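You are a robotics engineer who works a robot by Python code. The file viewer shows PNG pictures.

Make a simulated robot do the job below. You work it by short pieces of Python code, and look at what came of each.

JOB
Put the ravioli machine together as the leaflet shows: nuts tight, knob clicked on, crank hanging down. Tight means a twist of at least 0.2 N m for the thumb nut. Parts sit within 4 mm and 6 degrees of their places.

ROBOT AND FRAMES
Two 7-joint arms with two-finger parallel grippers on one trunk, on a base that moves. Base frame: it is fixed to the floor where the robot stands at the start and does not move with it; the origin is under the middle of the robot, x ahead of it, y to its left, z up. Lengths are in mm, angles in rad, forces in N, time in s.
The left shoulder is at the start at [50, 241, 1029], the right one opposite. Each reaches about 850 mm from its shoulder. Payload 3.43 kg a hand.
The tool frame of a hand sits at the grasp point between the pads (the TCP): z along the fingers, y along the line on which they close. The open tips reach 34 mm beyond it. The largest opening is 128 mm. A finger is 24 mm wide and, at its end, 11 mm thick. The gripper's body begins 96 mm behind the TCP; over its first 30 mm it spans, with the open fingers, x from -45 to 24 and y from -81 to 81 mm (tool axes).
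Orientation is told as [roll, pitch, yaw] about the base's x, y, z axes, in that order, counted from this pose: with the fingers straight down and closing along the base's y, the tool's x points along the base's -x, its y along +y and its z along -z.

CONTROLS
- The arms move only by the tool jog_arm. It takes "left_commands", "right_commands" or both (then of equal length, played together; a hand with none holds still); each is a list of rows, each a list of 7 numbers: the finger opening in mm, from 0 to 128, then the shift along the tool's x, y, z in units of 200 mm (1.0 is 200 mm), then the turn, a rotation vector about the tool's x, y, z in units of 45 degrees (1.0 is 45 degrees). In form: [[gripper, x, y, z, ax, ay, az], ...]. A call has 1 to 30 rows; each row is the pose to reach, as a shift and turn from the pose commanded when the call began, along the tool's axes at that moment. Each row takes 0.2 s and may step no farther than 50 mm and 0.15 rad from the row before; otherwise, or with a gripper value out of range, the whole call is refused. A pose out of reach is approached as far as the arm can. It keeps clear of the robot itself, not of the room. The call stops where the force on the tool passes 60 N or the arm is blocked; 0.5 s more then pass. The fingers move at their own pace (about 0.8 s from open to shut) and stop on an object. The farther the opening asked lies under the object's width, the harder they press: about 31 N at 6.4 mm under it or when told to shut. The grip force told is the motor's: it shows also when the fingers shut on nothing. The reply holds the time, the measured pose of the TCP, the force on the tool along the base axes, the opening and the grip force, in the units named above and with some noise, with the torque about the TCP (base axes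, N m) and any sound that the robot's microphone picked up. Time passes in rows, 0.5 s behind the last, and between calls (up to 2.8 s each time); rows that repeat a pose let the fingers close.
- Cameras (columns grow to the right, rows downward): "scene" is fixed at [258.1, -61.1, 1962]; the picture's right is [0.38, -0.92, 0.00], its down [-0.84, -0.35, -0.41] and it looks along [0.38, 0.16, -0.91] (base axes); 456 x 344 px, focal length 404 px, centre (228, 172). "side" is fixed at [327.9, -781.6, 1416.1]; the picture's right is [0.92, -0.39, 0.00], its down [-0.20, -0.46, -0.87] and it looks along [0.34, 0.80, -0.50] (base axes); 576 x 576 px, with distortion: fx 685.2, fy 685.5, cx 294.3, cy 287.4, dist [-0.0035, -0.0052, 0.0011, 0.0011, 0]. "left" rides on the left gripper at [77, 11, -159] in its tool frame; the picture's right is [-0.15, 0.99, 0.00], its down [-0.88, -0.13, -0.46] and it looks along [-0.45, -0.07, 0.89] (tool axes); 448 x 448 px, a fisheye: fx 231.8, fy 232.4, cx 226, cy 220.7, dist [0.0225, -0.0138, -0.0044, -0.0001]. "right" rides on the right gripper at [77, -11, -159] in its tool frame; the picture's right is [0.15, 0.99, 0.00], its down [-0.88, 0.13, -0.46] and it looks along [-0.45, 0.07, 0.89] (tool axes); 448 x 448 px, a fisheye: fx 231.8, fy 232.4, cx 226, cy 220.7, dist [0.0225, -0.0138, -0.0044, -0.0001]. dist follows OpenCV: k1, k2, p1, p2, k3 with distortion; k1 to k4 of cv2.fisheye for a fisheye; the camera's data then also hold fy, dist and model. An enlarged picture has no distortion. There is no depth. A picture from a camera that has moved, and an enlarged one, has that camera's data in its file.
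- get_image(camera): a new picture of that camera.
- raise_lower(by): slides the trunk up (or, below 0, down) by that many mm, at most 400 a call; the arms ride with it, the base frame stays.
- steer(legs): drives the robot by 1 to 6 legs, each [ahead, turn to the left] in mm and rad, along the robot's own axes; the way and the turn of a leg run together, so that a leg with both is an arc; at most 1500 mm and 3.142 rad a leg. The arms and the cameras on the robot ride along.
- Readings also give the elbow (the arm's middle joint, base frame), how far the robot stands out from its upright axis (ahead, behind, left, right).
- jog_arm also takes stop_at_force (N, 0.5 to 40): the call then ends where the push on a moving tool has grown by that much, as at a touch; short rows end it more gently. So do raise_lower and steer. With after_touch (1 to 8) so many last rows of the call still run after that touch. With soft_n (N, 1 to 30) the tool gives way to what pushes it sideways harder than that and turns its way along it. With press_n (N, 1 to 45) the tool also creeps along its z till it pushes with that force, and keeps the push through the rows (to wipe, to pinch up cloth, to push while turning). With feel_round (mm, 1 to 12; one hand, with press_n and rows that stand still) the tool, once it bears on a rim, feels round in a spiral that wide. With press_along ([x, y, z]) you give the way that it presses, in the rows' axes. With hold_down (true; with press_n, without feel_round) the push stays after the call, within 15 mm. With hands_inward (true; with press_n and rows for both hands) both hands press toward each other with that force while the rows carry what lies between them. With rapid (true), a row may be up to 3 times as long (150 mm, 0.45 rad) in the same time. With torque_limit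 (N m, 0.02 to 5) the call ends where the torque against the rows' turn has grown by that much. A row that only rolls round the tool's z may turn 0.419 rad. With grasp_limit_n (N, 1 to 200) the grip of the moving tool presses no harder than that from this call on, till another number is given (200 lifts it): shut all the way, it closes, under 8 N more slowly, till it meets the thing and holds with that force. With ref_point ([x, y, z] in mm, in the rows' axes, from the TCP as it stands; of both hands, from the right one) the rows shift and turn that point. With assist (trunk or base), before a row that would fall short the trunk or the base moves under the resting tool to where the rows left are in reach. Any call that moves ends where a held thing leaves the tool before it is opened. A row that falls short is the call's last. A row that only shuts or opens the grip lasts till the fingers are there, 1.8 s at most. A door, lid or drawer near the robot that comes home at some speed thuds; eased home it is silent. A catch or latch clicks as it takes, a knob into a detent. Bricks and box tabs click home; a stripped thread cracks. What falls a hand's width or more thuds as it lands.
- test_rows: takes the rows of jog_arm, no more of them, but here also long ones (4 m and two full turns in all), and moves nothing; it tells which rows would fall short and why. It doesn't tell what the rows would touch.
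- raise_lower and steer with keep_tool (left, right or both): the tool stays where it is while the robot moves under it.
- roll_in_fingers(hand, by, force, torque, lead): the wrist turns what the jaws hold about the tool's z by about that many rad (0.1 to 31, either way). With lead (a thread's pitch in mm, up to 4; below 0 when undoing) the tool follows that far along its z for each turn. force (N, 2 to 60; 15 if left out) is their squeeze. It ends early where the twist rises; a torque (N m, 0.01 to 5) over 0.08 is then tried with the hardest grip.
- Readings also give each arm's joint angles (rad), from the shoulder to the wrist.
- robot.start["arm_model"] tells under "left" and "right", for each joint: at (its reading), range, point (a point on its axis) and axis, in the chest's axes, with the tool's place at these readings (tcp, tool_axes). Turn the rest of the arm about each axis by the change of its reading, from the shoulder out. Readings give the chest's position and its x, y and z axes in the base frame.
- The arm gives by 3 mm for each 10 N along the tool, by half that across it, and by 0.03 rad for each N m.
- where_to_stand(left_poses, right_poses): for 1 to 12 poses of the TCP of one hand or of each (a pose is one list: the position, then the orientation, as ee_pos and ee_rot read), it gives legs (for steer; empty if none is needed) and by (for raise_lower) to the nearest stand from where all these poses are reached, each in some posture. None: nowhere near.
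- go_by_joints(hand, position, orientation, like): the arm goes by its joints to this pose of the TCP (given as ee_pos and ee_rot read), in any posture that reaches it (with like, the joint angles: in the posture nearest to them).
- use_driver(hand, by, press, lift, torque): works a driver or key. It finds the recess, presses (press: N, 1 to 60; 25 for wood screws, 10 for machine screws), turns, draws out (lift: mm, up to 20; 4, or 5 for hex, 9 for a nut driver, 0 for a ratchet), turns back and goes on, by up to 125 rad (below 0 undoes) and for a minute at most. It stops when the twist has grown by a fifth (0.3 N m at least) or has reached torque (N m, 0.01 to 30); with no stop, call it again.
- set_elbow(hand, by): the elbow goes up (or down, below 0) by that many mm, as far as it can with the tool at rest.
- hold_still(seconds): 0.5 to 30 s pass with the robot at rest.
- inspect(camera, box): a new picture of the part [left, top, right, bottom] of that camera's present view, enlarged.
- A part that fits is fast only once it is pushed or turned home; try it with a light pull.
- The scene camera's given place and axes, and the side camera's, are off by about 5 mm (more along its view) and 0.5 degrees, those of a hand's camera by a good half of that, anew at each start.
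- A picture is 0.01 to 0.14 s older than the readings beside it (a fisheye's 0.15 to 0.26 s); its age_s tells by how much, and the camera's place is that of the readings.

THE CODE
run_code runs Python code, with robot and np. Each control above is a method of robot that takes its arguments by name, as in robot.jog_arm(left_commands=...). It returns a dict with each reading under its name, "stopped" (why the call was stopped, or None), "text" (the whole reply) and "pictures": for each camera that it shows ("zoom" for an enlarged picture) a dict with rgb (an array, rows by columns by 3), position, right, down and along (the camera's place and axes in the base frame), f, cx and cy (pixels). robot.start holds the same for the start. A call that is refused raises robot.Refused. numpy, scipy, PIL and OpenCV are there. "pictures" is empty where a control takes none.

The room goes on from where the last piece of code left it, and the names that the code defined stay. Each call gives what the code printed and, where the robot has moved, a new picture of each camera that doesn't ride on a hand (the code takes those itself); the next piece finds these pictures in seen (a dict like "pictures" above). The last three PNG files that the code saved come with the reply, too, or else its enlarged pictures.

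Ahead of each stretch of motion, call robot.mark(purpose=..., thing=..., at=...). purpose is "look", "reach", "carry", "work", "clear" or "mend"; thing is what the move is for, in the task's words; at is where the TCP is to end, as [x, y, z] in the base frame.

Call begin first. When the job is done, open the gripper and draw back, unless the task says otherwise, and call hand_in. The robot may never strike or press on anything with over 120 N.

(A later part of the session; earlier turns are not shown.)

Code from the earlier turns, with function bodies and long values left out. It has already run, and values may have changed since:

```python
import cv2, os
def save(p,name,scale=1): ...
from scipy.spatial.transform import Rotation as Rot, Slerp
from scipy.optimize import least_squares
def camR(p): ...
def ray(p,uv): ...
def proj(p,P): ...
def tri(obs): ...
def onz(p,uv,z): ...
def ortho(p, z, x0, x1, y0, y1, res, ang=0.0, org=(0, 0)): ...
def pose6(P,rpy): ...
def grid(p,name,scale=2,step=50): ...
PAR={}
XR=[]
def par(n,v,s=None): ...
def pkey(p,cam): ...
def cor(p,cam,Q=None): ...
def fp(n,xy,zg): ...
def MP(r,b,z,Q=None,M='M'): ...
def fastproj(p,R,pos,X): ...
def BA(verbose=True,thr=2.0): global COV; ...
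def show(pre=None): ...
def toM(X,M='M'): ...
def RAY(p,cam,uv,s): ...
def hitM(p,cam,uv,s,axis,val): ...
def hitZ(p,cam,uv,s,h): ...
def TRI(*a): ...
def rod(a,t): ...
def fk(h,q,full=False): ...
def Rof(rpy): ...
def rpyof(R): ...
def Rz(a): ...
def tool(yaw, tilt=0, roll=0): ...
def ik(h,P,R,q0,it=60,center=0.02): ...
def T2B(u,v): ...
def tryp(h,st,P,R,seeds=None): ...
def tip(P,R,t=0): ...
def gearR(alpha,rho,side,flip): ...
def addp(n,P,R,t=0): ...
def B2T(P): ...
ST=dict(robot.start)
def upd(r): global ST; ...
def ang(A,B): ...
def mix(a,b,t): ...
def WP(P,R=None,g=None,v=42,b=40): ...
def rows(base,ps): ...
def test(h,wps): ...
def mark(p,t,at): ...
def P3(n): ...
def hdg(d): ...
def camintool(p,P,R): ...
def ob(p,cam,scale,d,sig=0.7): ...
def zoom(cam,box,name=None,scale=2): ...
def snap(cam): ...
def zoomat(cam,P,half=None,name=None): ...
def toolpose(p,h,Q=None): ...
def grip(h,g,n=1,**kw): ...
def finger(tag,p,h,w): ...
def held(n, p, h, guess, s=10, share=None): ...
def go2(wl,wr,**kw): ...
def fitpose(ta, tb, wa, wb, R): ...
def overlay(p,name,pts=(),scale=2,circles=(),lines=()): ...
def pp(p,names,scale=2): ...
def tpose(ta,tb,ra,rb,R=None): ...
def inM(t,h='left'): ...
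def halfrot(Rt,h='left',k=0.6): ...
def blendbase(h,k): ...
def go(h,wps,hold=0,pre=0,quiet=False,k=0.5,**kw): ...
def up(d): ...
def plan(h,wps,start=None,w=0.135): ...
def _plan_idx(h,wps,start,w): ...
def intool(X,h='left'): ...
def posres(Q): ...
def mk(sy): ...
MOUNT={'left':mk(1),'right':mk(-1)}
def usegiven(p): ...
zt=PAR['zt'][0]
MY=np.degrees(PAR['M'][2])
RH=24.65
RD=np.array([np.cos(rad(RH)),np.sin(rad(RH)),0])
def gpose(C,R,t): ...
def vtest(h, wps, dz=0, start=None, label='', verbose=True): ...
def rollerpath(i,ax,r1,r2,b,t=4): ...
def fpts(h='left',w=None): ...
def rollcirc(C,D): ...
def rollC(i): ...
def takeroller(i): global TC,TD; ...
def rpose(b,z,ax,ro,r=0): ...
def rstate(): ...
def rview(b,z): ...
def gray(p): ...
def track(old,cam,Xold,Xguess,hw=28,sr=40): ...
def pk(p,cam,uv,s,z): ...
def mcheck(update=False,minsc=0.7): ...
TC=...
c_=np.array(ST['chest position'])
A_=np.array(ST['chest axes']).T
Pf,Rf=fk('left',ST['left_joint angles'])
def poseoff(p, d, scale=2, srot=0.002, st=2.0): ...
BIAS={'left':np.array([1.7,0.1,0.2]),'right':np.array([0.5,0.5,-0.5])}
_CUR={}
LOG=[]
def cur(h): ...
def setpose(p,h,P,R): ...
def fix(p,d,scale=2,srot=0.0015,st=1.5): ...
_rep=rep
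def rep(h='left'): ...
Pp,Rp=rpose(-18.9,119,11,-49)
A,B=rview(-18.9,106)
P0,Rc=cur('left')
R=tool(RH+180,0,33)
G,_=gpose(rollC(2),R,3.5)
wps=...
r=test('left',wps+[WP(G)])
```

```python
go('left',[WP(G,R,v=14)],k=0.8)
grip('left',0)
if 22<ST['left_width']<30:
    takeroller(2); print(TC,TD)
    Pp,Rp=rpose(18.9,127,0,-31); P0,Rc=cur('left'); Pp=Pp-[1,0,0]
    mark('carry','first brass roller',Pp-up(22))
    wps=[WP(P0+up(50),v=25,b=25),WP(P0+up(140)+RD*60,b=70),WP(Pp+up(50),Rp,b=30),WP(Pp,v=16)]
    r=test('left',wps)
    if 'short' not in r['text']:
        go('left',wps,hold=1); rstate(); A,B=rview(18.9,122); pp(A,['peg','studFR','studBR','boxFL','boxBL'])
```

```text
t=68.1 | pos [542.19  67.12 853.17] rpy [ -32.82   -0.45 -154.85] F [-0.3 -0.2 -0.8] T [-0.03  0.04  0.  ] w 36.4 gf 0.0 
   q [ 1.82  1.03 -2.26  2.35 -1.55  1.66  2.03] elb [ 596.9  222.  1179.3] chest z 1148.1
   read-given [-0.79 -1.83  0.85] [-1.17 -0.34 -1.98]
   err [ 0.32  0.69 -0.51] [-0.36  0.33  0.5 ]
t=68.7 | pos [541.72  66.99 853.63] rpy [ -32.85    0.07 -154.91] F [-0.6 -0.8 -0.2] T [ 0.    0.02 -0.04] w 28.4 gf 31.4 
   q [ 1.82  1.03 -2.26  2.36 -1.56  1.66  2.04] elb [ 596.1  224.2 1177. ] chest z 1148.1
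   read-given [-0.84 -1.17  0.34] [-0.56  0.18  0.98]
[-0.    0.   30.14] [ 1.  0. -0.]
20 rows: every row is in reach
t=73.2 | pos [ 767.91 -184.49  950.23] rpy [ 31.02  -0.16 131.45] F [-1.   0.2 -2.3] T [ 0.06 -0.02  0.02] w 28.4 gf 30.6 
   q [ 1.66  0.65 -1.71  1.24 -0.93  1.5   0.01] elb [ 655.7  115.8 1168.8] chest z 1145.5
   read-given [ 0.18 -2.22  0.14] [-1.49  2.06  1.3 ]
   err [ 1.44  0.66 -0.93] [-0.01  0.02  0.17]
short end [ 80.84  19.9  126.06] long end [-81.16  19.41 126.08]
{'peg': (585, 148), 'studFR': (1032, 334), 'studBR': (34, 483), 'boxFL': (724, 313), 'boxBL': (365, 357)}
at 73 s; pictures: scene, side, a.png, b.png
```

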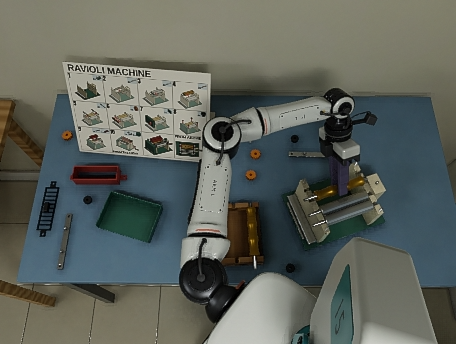

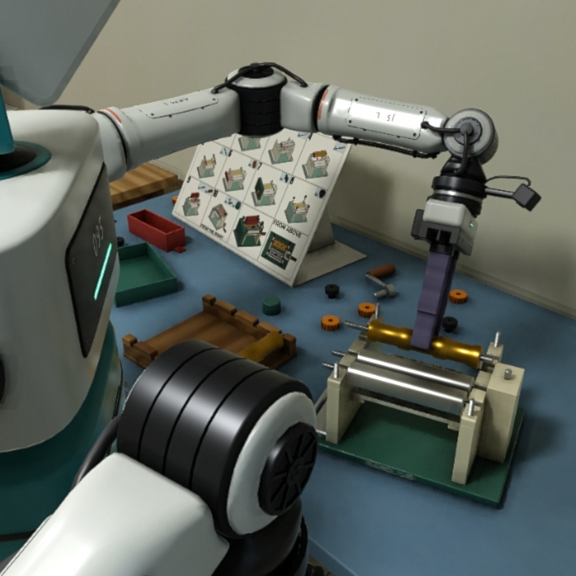

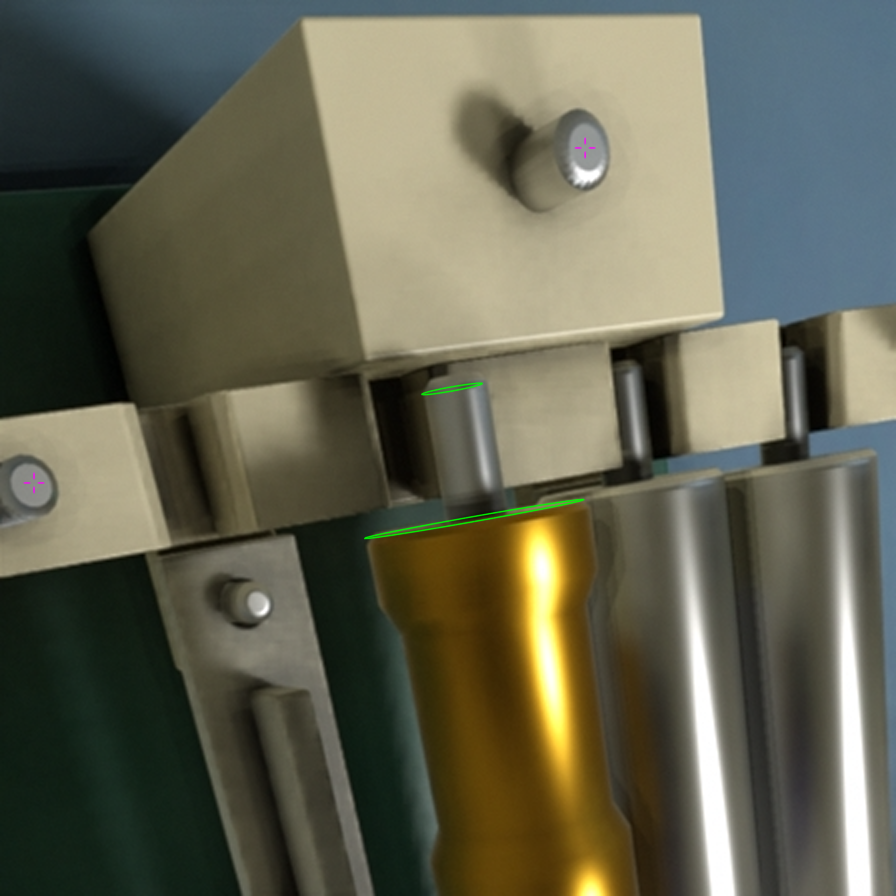

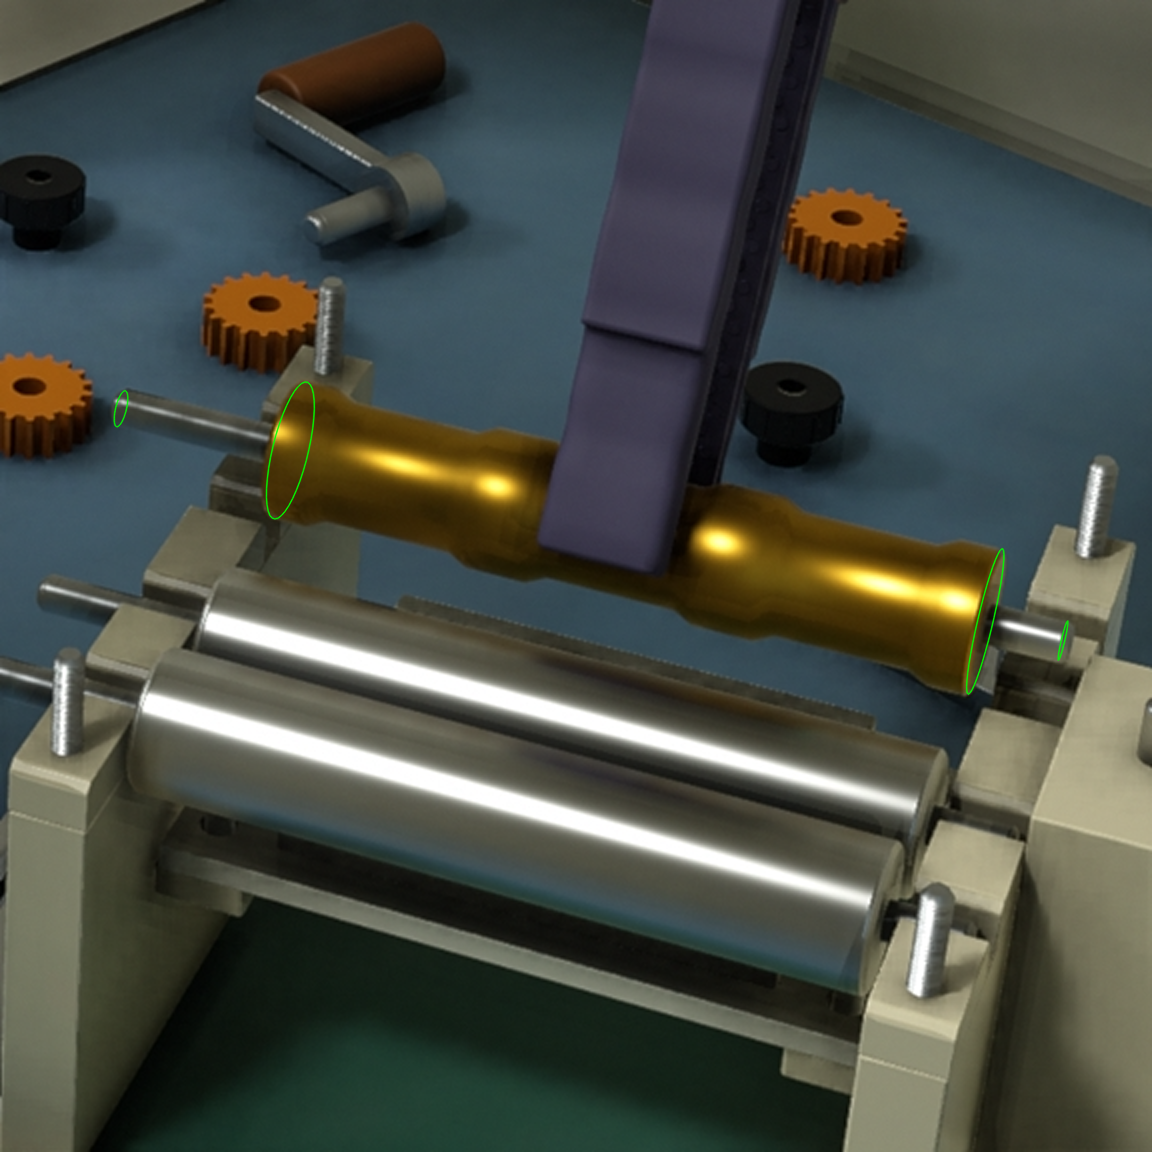

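```python
Pp,Rp=rpose(18.9,120,0,-31)
go('left',[WP(Pp,halfrot(Rp,k=.7),v=4,b=1),WP(Pp-up(18),v=4)],k=1,stop_at_force=5)
rstate(); A,B=rview(18.9,106)
```

```text
t=75.6 | pos [ 766.39 -185.24  928.87] rpy [ 31.06  -0.16 131.47] F [-0.1  1.1 -2. ] T [0.01 0.   0.  ] w 28.4 gf 30.9 
   q [ 1.62  0.65 -1.71  1.24 -0.95  1.47 -0.01] elb [ 655.7  114.2 1158.6] chest z 1145.4
   > stopped in row 7 (left hand): the force on the tool changed by as much as was asked; the commanded pose now lies on the row's line, as far along as the tool got
   read-given [ 0.01 -1.73  2.46] [-0.54  1.2   0.75]
   err [-1.07 -0.09  2.71] [-0.04  0.04  0.14]
short end [ 80.41  18.28 104.72] long end [-81.59  17.73 104.73]
at 76 s; pictures: scene, side, a.png, b.png
```

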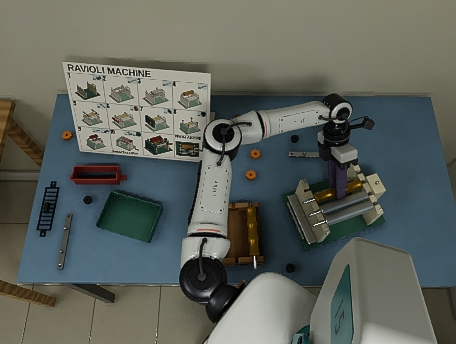

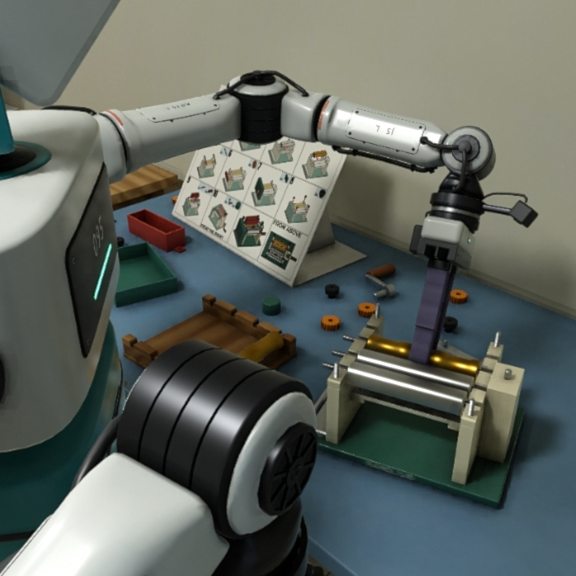

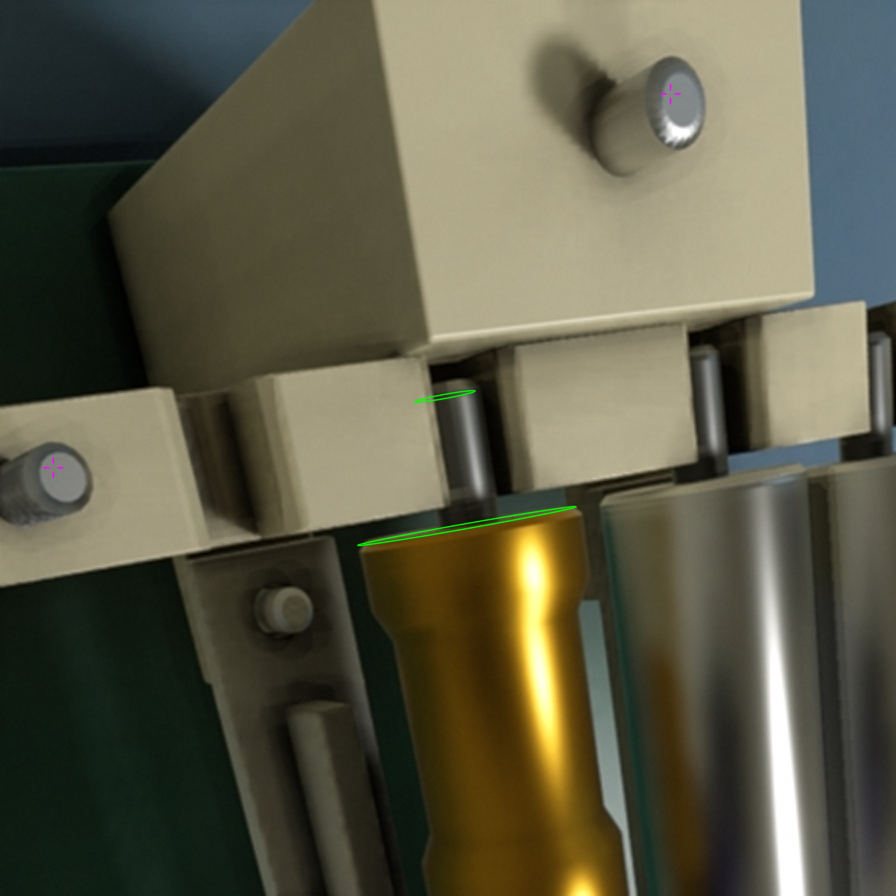

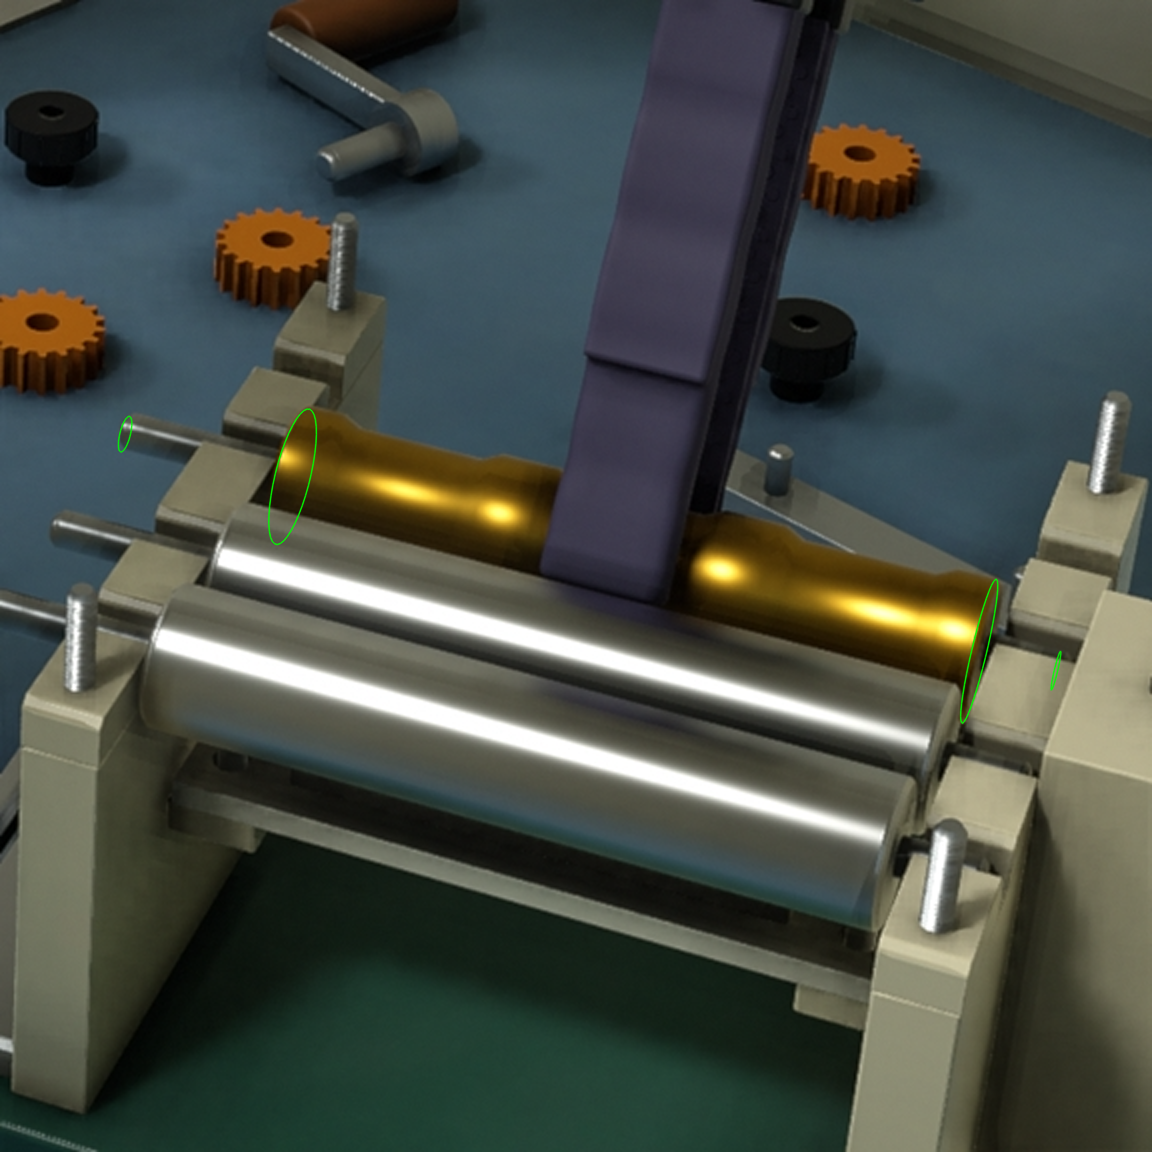

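```python
P0,Rc=cur('left')
R=tool(RH+180,0,15); G,_=gpose(rollC(4),R,3.8)
wps=[WP(P0-Rc[:,2]*24,v=14,b=8),WP(P0-Rc[:,2]*24+up(55),v=35,b=30),WP(G+up(110)+RD*40-R[:,2]*30,R,38,b=70),WP(G-R[:,2]*35,v=22)]
r=test('left',wps+[WP(G)])
if 'short' not in r['text']:
    mark('clear','first brass roller',P0-Rc[:,2]*24)
    grip('left',33)
    mark('reach','second brass roller',G)
    go('left',wps,k=1)
    Z54=zoomat('left',rollC(4)+RD*15,half=90); overlay(Z54,'a.png',circles=rollcirc(rollC(4),RD))
```

```text
19 rows: every row is in reach
t=76.3 | pos [ 766.66 -185.98  929.43] rpy [ 31.08  -0.04 131.29] F [ 0.5  0.  -0.1] T [-0.01 -0.02  0.  ] w 33.3 gf 0.1 
   q [ 1.62  0.65 -1.71  1.24 -0.95  1.47 -0.01] elb [ 658.4  111.7 1156.6] chest z 1145.5
   read-given [ 0.07 -0.64  1.93] [0.93 1.98 0.84]
t=80.6 | pos [583.68 -25.16 891.97] rpy [ -15.04   -0.28 -155.34] F [-0.2 -0.2 -0.7] T [-0.01  0.02  0.  ] w 38.1 gf 0.2 
   q [ 1.95  0.95 -2.1   2.33 -1.44  1.5   2.03] elb [ 607.8  209.  1211.6] chest z 1145.6
   read-given [-1.15 -1.87  2.06] [ 0.48 -2.84  0.33]
   err [-0.71  0.85  0.88] [-0.08  0.27  0.01]
at 81 s; pictures: scene, side, a.png
```

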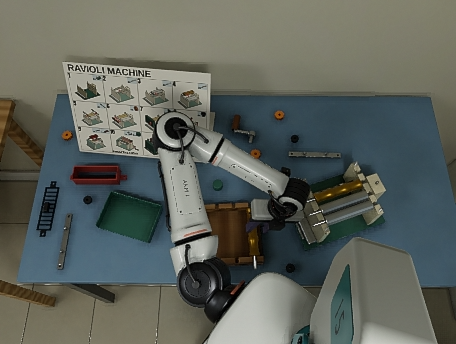

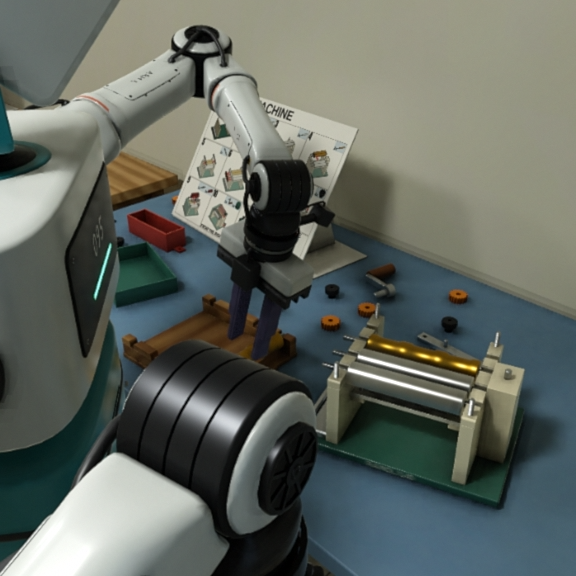

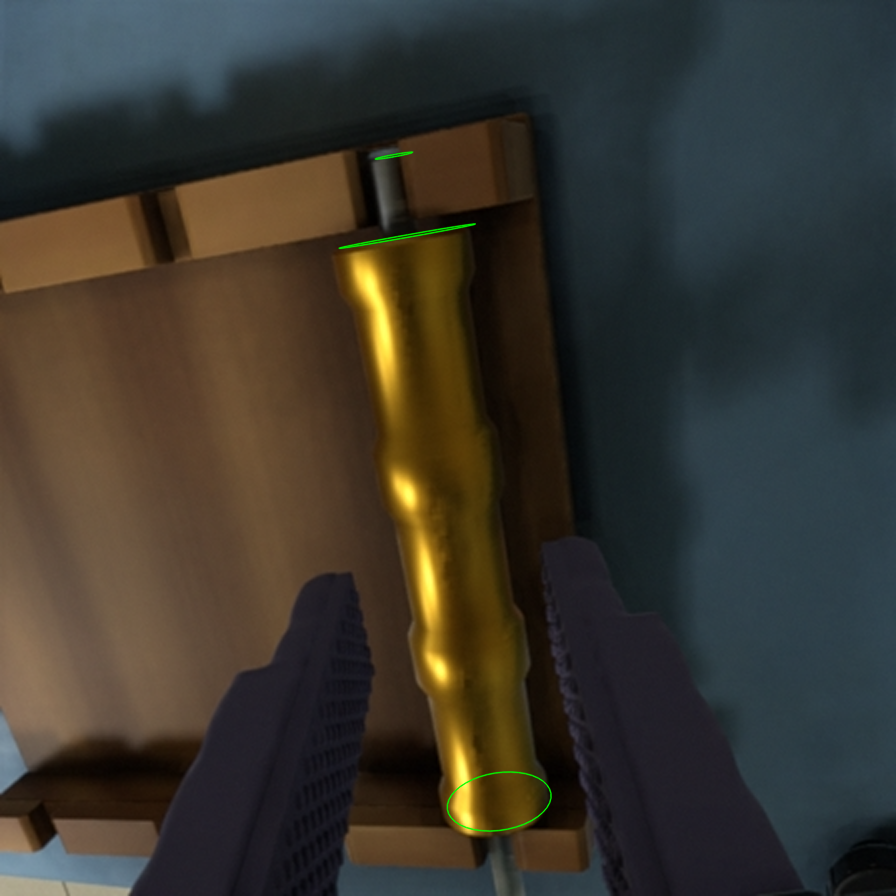

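```python
go('left',[WP(G,R,v=14)],k=0.4)
grip('left',0)
if 22<ST['left_width']<30:
    takeroller(4); print(TC,TD)
    Pp,Rp=rpose(49.9,127,0,-46); P0,Rc=cur('left'); Pp=Pp-[1,0,0]
    mark('carry','second brass roller',Pp-up(22))
    wps=[WP(P0+up(50),v=25,b=25),WP(P0+up(145)+RD*60,b=60),WP(Pp+up(55),Rp,b=25),WP(Pp,v=16)]
    r=test('left',wps)
    if 'short' not in r['text']:
        go('left',wps,hold=1); rstate(); A,B=rview(49.9,122); pp(A,['peg','studFR','studBR','boxFL','boxBL'])
```

```text
t=81.7 | pos [582.02 -17.56 857.63] rpy [ -15.09   -0.29 -155.34] F [-0.3 -0.7  0.3] T [-0.03  0.   -0.04] w 38.1 gf 0.1 
   q [ 1.88  0.96 -2.17  2.33 -1.55  1.43  2.04] elb [ 609.8  208.9 1197.7] chest z 1148.3
   read-given [-0.44 -0.69 -0.07] [-1.87 -1.1   0.22]
   err [1.41 0.22 0.36] [-0.04  0.31  0.01]
t=82.5 | pos [581.98 -16.93 857.25] rpy [ -15.12    0.18 -155.38] F [-0.8  0.7 -0.6] T [ 0.01 -0.01  0.01] w 28.1 gf 30.8 
   q [ 1.88  0.96 -2.17  2.33 -1.56  1.44  2.04] elb [ 611.3  206.2 1198.1] chest z 1148.3
   read-given [ 0.64 -1.15  0.91] [-2.02  1.   -0.13]
[-1.7   0.   30.11] [1. 0. 0.]
20 rows: every row is in reach
t=86.9 | pos [ 795.29 -161.46  945.85] rpy [ 45.92   0.06 131.48] F [-0.6  0.2 -2.3] T [ 0.   -0.04 -0.01] w 28.1 gf 30.7 
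   q [ 1.55  0.58 -1.69  0.85 -0.73  1.69 -0.27] elb [ 663.6   94.3 1140.5] chest z 1147.2
   read-given [ 0.22 -0.28 -0.1 ] [-1.55 -0.34  1.82]
   err [-0.04  0.27 -0.4 ] [ 0.1  -0.02 -0.01]
short end [ 80.08  49.31 126.49] long end [-81.92  49.34 126.66]
{'peg': (734, 170), 'studFR': (1014, 351), 'studBR': (361, 438), 'boxFL': (793, 323), 'boxBL': (551, 345)}
at 87 s; pictures: scene, side, a.png, b.png
```

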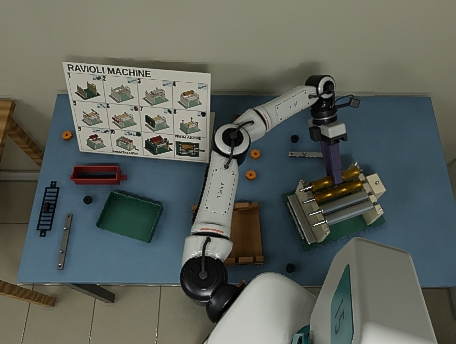

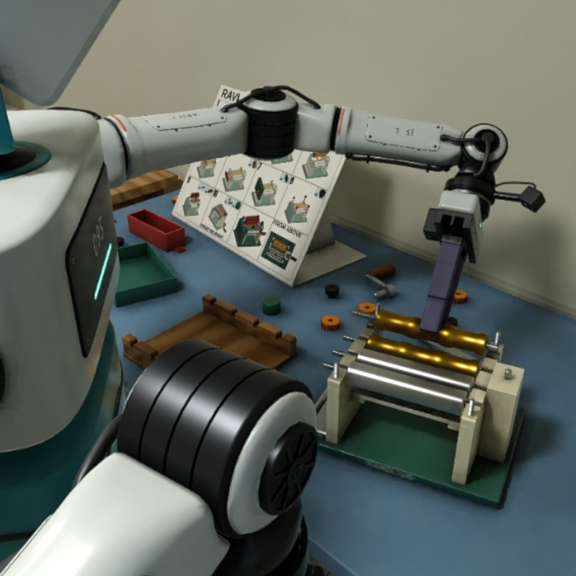

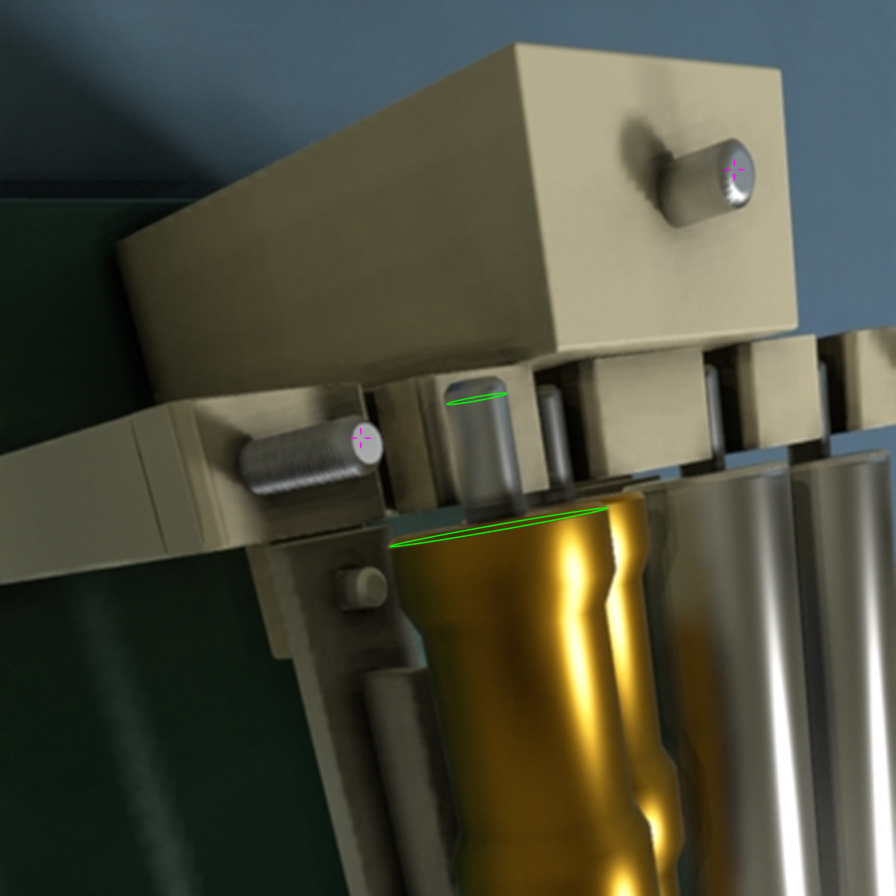

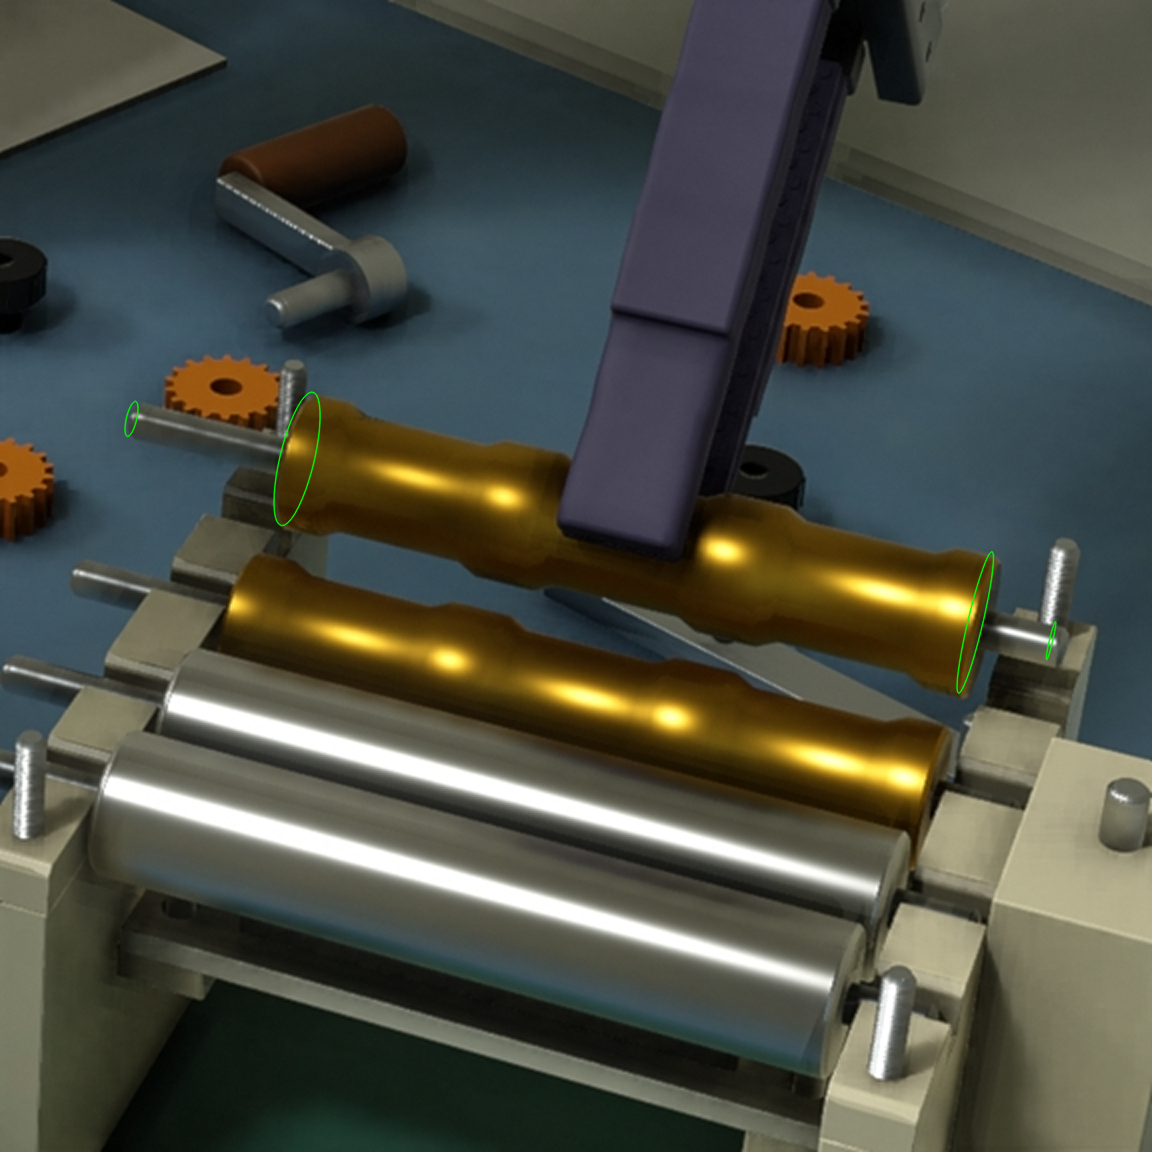

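```python
Pp,Rp=rpose(49.7,120,0,-46,r=-1.2)
go('left',[WP(Pp,cur('left')[1],v=4,b=1),WP(Pp-up(18),v=4)],k=1,stop_at_force=5)
rstate(); A,B=rview(49.9,106)
print(P3('b1l'),P3('b1r'),hdg(P3('b1r')-P3('b1l')),PAR['hbar'])
```

```text
t=89.2 | pos [ 796.39 -161.38  924.97] rpy [ 45.99   0.29 131.46] F [ 0.1 -0.2  0.3] T [0.03 0.01 0.02] w 28.1 gf 31.3 
   q [ 1.51  0.58 -1.68  0.84 -0.74  1.67 -0.3 ] elb [ 662.    91.5 1127.8] chest z 1147.2
   > stopped in row 8 (left hand): the force on the tool changed by as much as was asked; the commanded pose now lies on the row's line, as far along as the tool got
   read-given [-0.78  0.16  1.06] [ 0.66 -2.82  0.87]
   err [ 1.   -0.41  3.72] [-0.22 -0.1  -0.02]
short end [ 80.82  50.14 105.95] long end [-81.18  50.23 105.48]
[872.52 -35.33 806.  ] [ 923.55 -174.62  806.  ] -69.88058305321233 [7.67]
at 89 s; pictures: scene, side, a.png, b.png
```

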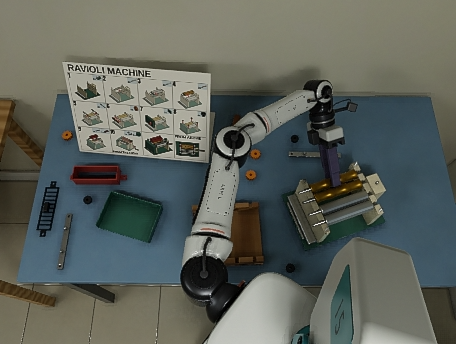

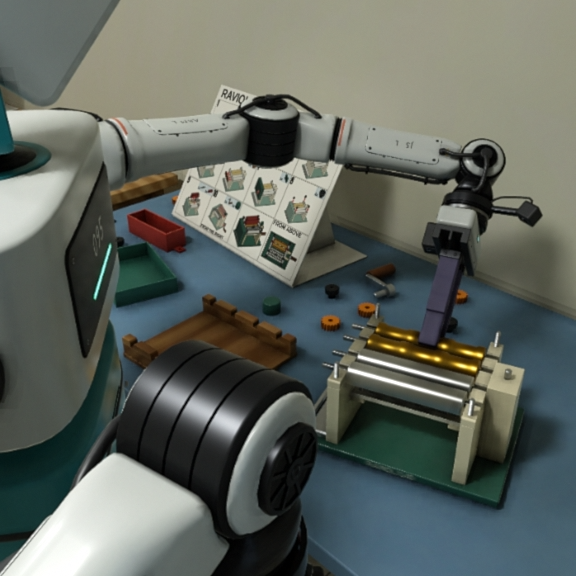

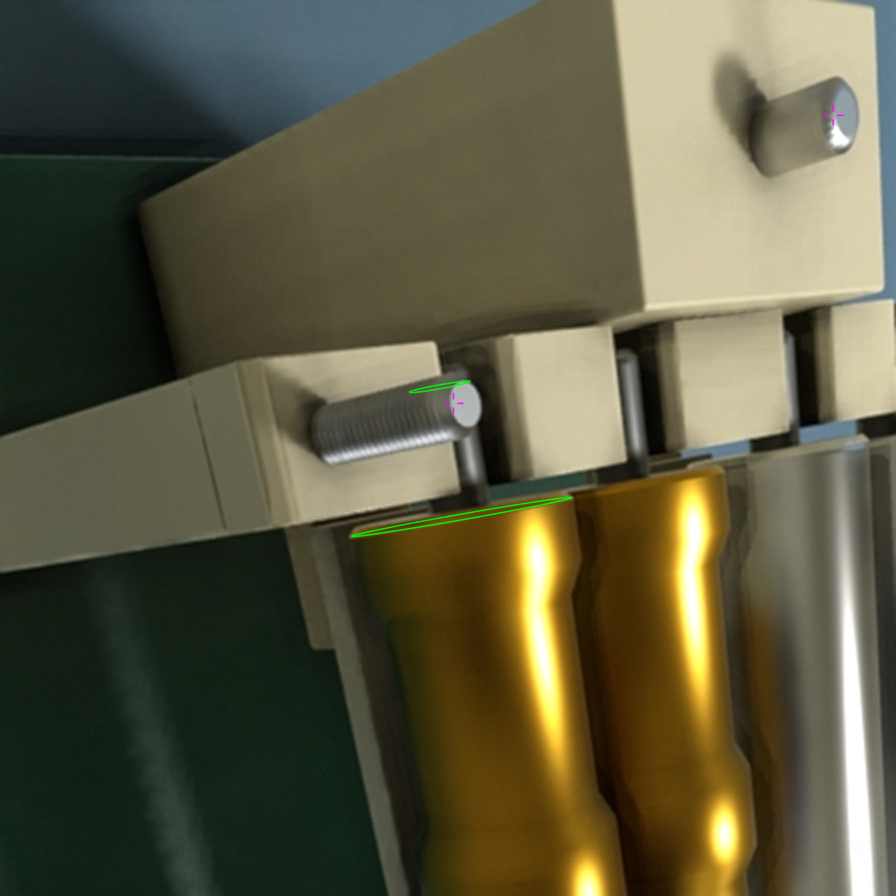

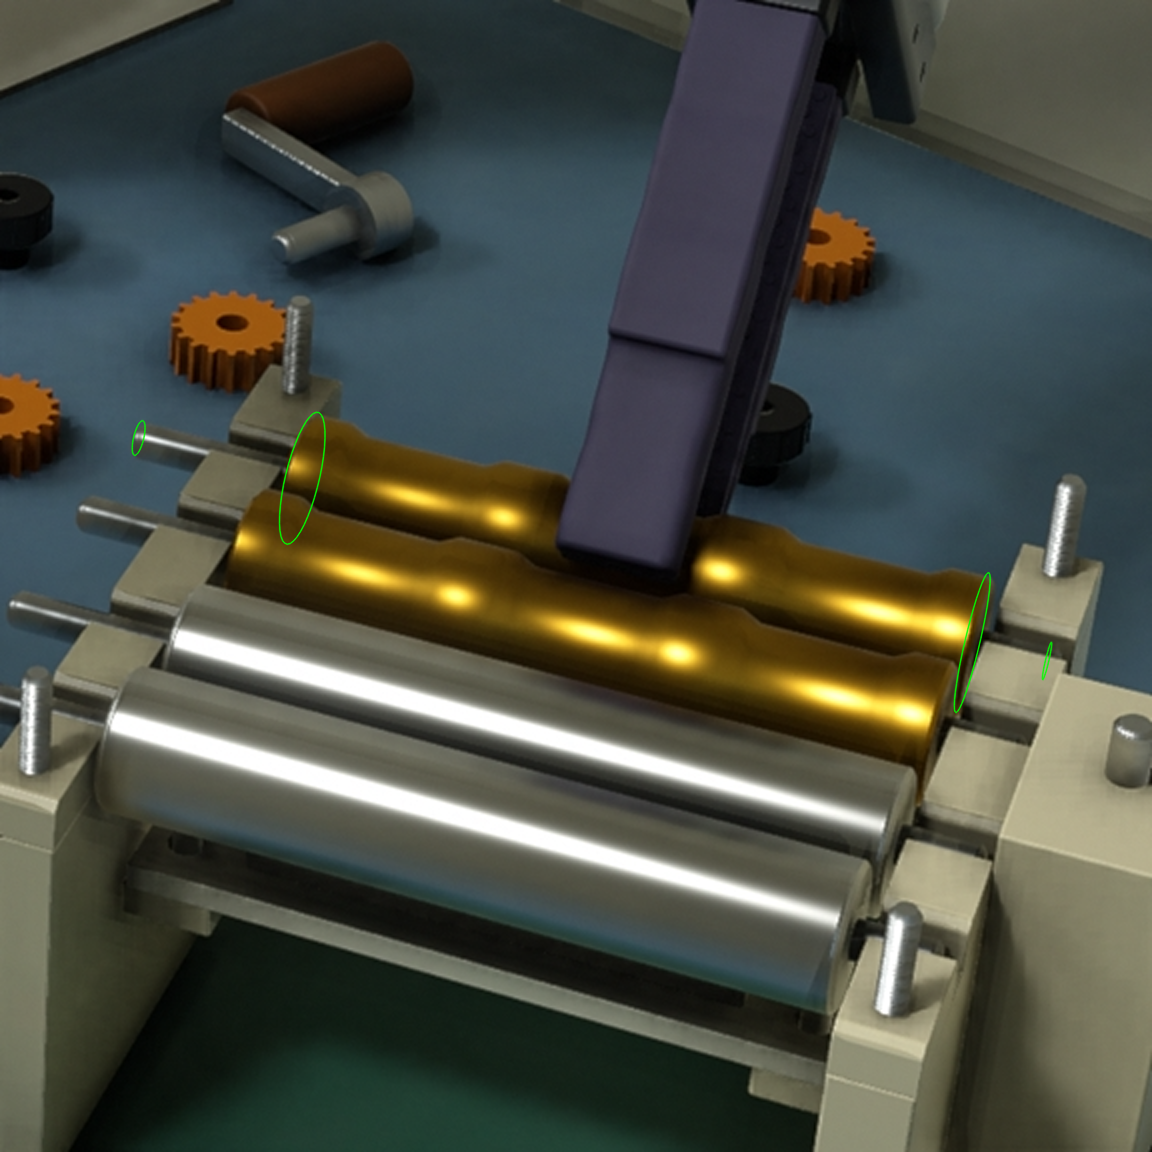

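```python
P0,Rc=cur('left')
c=(P3('b1l')+P3('b1r'))/2; yw=hdg(P3('b1l')-P3('b1r')); R=tool(yw); G=tip([c[0],c[1],zt+2.5],R)
wps=[WP(P0-Rc[:,2]*50,v=20,b=15),WP(G+up(130),R,28,b=50),WP(G+up(35),v=22)]
Rp=tool(MY+270); Gp=tip(MP(81,0,120),Rp)
vtest('left',wps+[WP(G),WP(G+up(170)),WP(Gp+up(40),Rp),WP(Gp)])
r=test('left',wps+[WP(G)])
if 'short' not in r['text']:
    mark('clear','second brass roller',P0-Rc[:,2]*50)
    grip('left',33)
    mark('reach','first cap bar',G)
    go('left',wps,k=1,hold=1)
    Z56=zoomat('left',c,half=90); overlay(Z56,'a.png',['b1l','b1r']); pp(Z56,['b1l','b1r'])
    Z57=zoomat('side',MP(-10,0,100),half=100); ER=MP(1,0,0)-MP(0,0,0); EB=MP(0,1,0)-MP(0,0,0)
    overlay(Z57,'b.png',circles=sum([rollcirc(MP(0,b,104.3),ER) for b in (-49.9,-18.9,18.9,49.9)],[]))
```

```text
dz 0 : every row is in reach
13 rows: every row is in reach
t=90.0 | pos [ 795.46 -161.3   924.52] rpy [ 45.88  -0.14 131.55] F [0.3 0.2 0. ] T [-0.04  0.01  0.01] w 33.3 gf 0.0 
   q [ 1.51  0.57 -1.69  0.83 -0.74  1.68 -0.3 ] elb [ 662.6   94.8 1132.3] chest z 1147.2
   read-given [-0.52 -0.21 -0.45] [-1.73  0.86  1.69]
t=93.2 | pos [ 896.71 -105.69  869.62] rpy [  0.33   0.3  109.99] F [ 0.1 -0.7  0.1] T [0.01 0.01 0.  ] w 28.3 gf 0.1 
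   q [ 1.65  0.52 -1.91  0.96 -1.33  1.36 -0.51] elb [ 666.    77.8 1160.3] chest z 1147.2
   read-given [ 0.17  1.37 -0.44] [ 0.1   0.54 -1.09]
   err [-1.32 -0.71 -0.21] [-0.39  0.2  -0.13]
{'b1l': (492, 746), 'b1r': (387, 129)}
at 93 s; pictures: scene, side, a.png, b.png
```

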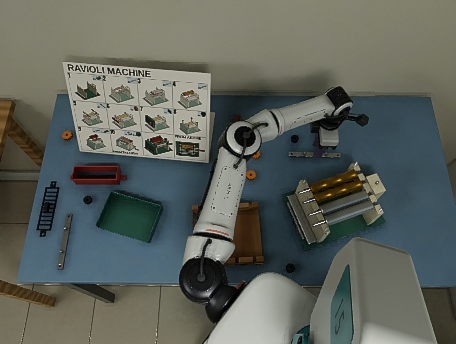

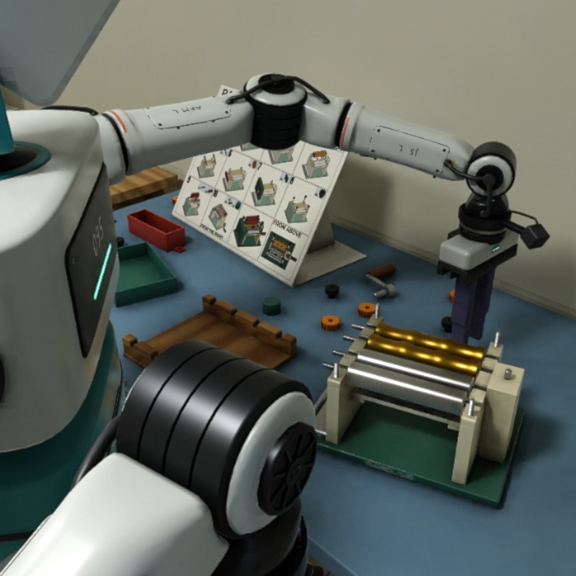

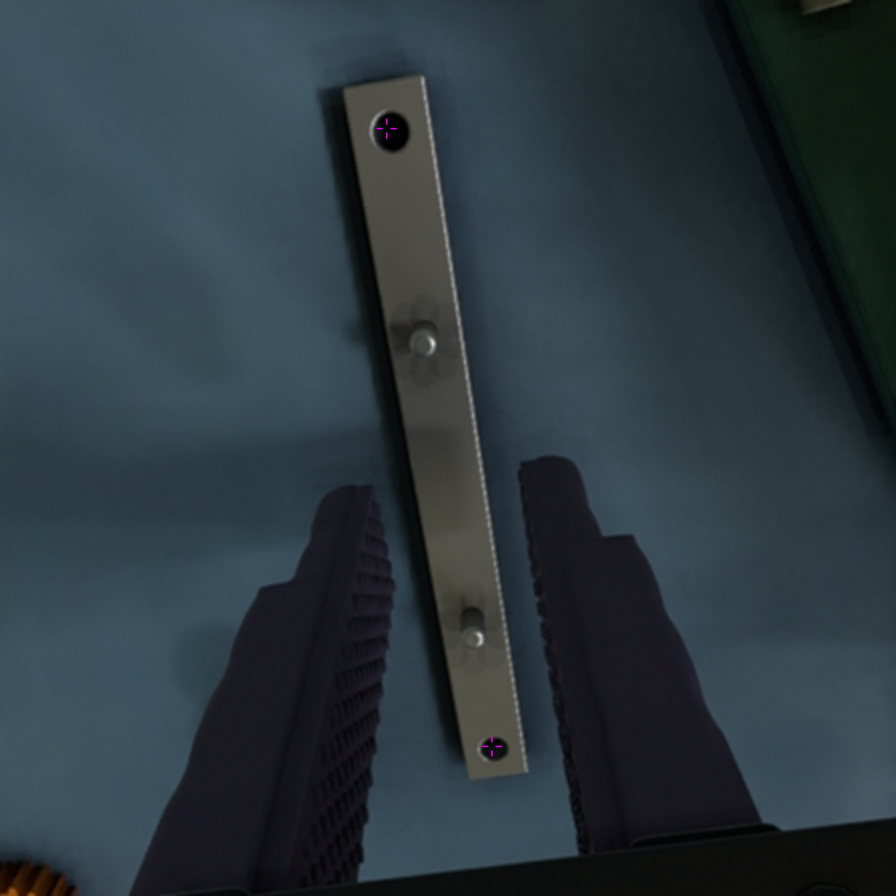

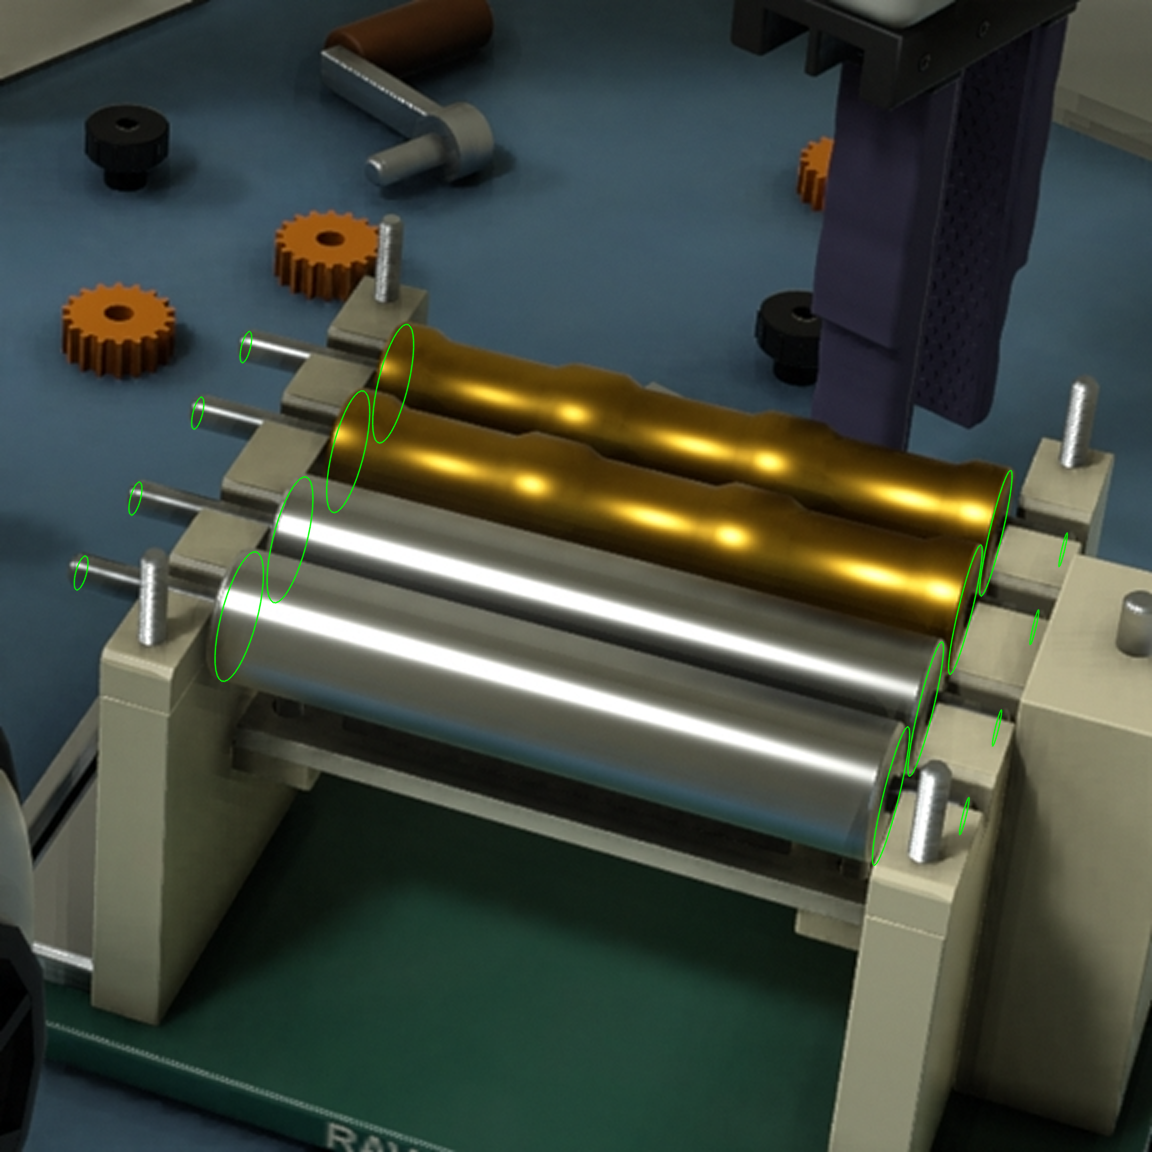

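```python
fix(Z56,[('b1l',(494,748)),('b1r',(390,131))])
G=tip([c[0],c[1],zt+2.7],R)
go('left',[WP(G,R,v=12)],k=1)
grip('left',0)
if 13<ST['left_width']<18:
    a_=intool(P3('b1r')); b_=intool(P3('b1l')); print(a_,b_); a_[1]=0; b_[1]=0
    par('t_b1a',a_,[1.5,1,1]); par('t_b1b',b_,[1.5,1,1])
    XR.append(lambda Q:[(np.linalg.norm(Q['t_b1a']-Q['t_b1b'])-2*Q['stud'][1])/0.1,(Q['t_b1a'][1]+Q['t_b1b'][1])/0.3])
    Pp,Rp=tpose('b1a','b1b',(81.1,73.9,152),(81.1,-73.9,152),tool(MY+270)); P0,Rc=cur('left')
    mark('carry','first cap bar',Pp-up(26))
    wps=[WP(P0+up(180),v=35,b=45),WP(Pp+up(28),Rp,b=20),WP(Pp,v=12)]
    r=test('left',wps)
    if 'short' not in r['text']:
        go('left',wps,hold=1); print(inM('b1a'),inM('b1b'))
        Z58=zoomat('left',MP(85,45,135),half=65); held('b1a',Z58,'left',None); held('b1b',Z58,'left',None)
        overlay(Z58,'a.png',['b1a','studBR','peg']); pp(Z58,['b1a','studBR','peg','boxBR','boxBL'])
        Z59=zoomat('side',MP(81,0,140),half=55); overlay(Z59,'b.png',['b1a','b1b']); pp(Z59,['b1a','b1b'])
```

```text
pose fixed by [ 0.65 -0.29 -0.07] rot [-0.08 -0.15  0.07] res [ 0.13 -0.07 -0.21 -0.02]
t=94.4 | pos [ 897.99 -104.15  835.3 ] rpy [ -0.17  -0.16 109.99] F [ 0.7 -0.7  0.1] T [-0.01  0.03  0.  ] w 28.3 gf 0.1 
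   q [ 1.59  0.49 -1.94  0.93 -1.34  1.3  -0.51] elb [ 662.9   69.6 1148.6] chest z 1149.8
   read-given [-1.38 -0.31 -0.8 ] [ 1.72  0.51 -0.99]
   err [-0.04  0.83  0.27] [ 0.21 -0.1  -0.13]
t=95.1 | pos [ 897.74 -104.16  835.2 ] rpy [ -0.13  -0.16 109.97] F [-0.7  0.5  0.2] T [-0.04 -0.01 -0.02] w 15.5 gf 31.1 
   q [ 1.59  0.49 -1.94  0.93 -1.34  1.3  -0.51] elb [ 666.6   67.9 1146.1] chest z 1149.8
   read-given [-1.27 -0.27 -0.8 ] [ 1.97 -0.36 -0.66]
[75.12 -0.12 28.98] [-73.22   0.25  29.41]
22 rows: every row is in reach
t=99.8 | pos [ 795.14 -270.22  979.2 ] rpy [   0.1     0.1  -138.67] F [-0.6  0.5 -1. ] T [-0.02 -0.05 -0.03] w 15.5 gf 30.9 
   q [ 1.95  0.21 -2.03  1.15 -1.08  1.41  1.83] elb [ 646.4  -10.5 1252.2] chest z 1147.2
   read-given [ 0.32 -2.17  0.79] [ 1.01 -1.83  0.5 ]
   err [ 0.63 -0.96 -0.32] [ 0.1  -0.26 -0.04]
[ 82.33  74.14 152.02] [ 82.23 -74.2  151.34]
{'b1a': (391, 284), 'studBR': (390, 287), 'peg': (638, 770), 'boxBR': (710, 564), 'boxBL': (504, 597)}
{'b1a': (730, 167), 'b1b': (458, 864)}
at 100 s; pictures: scene, side, a.png, b.png
```

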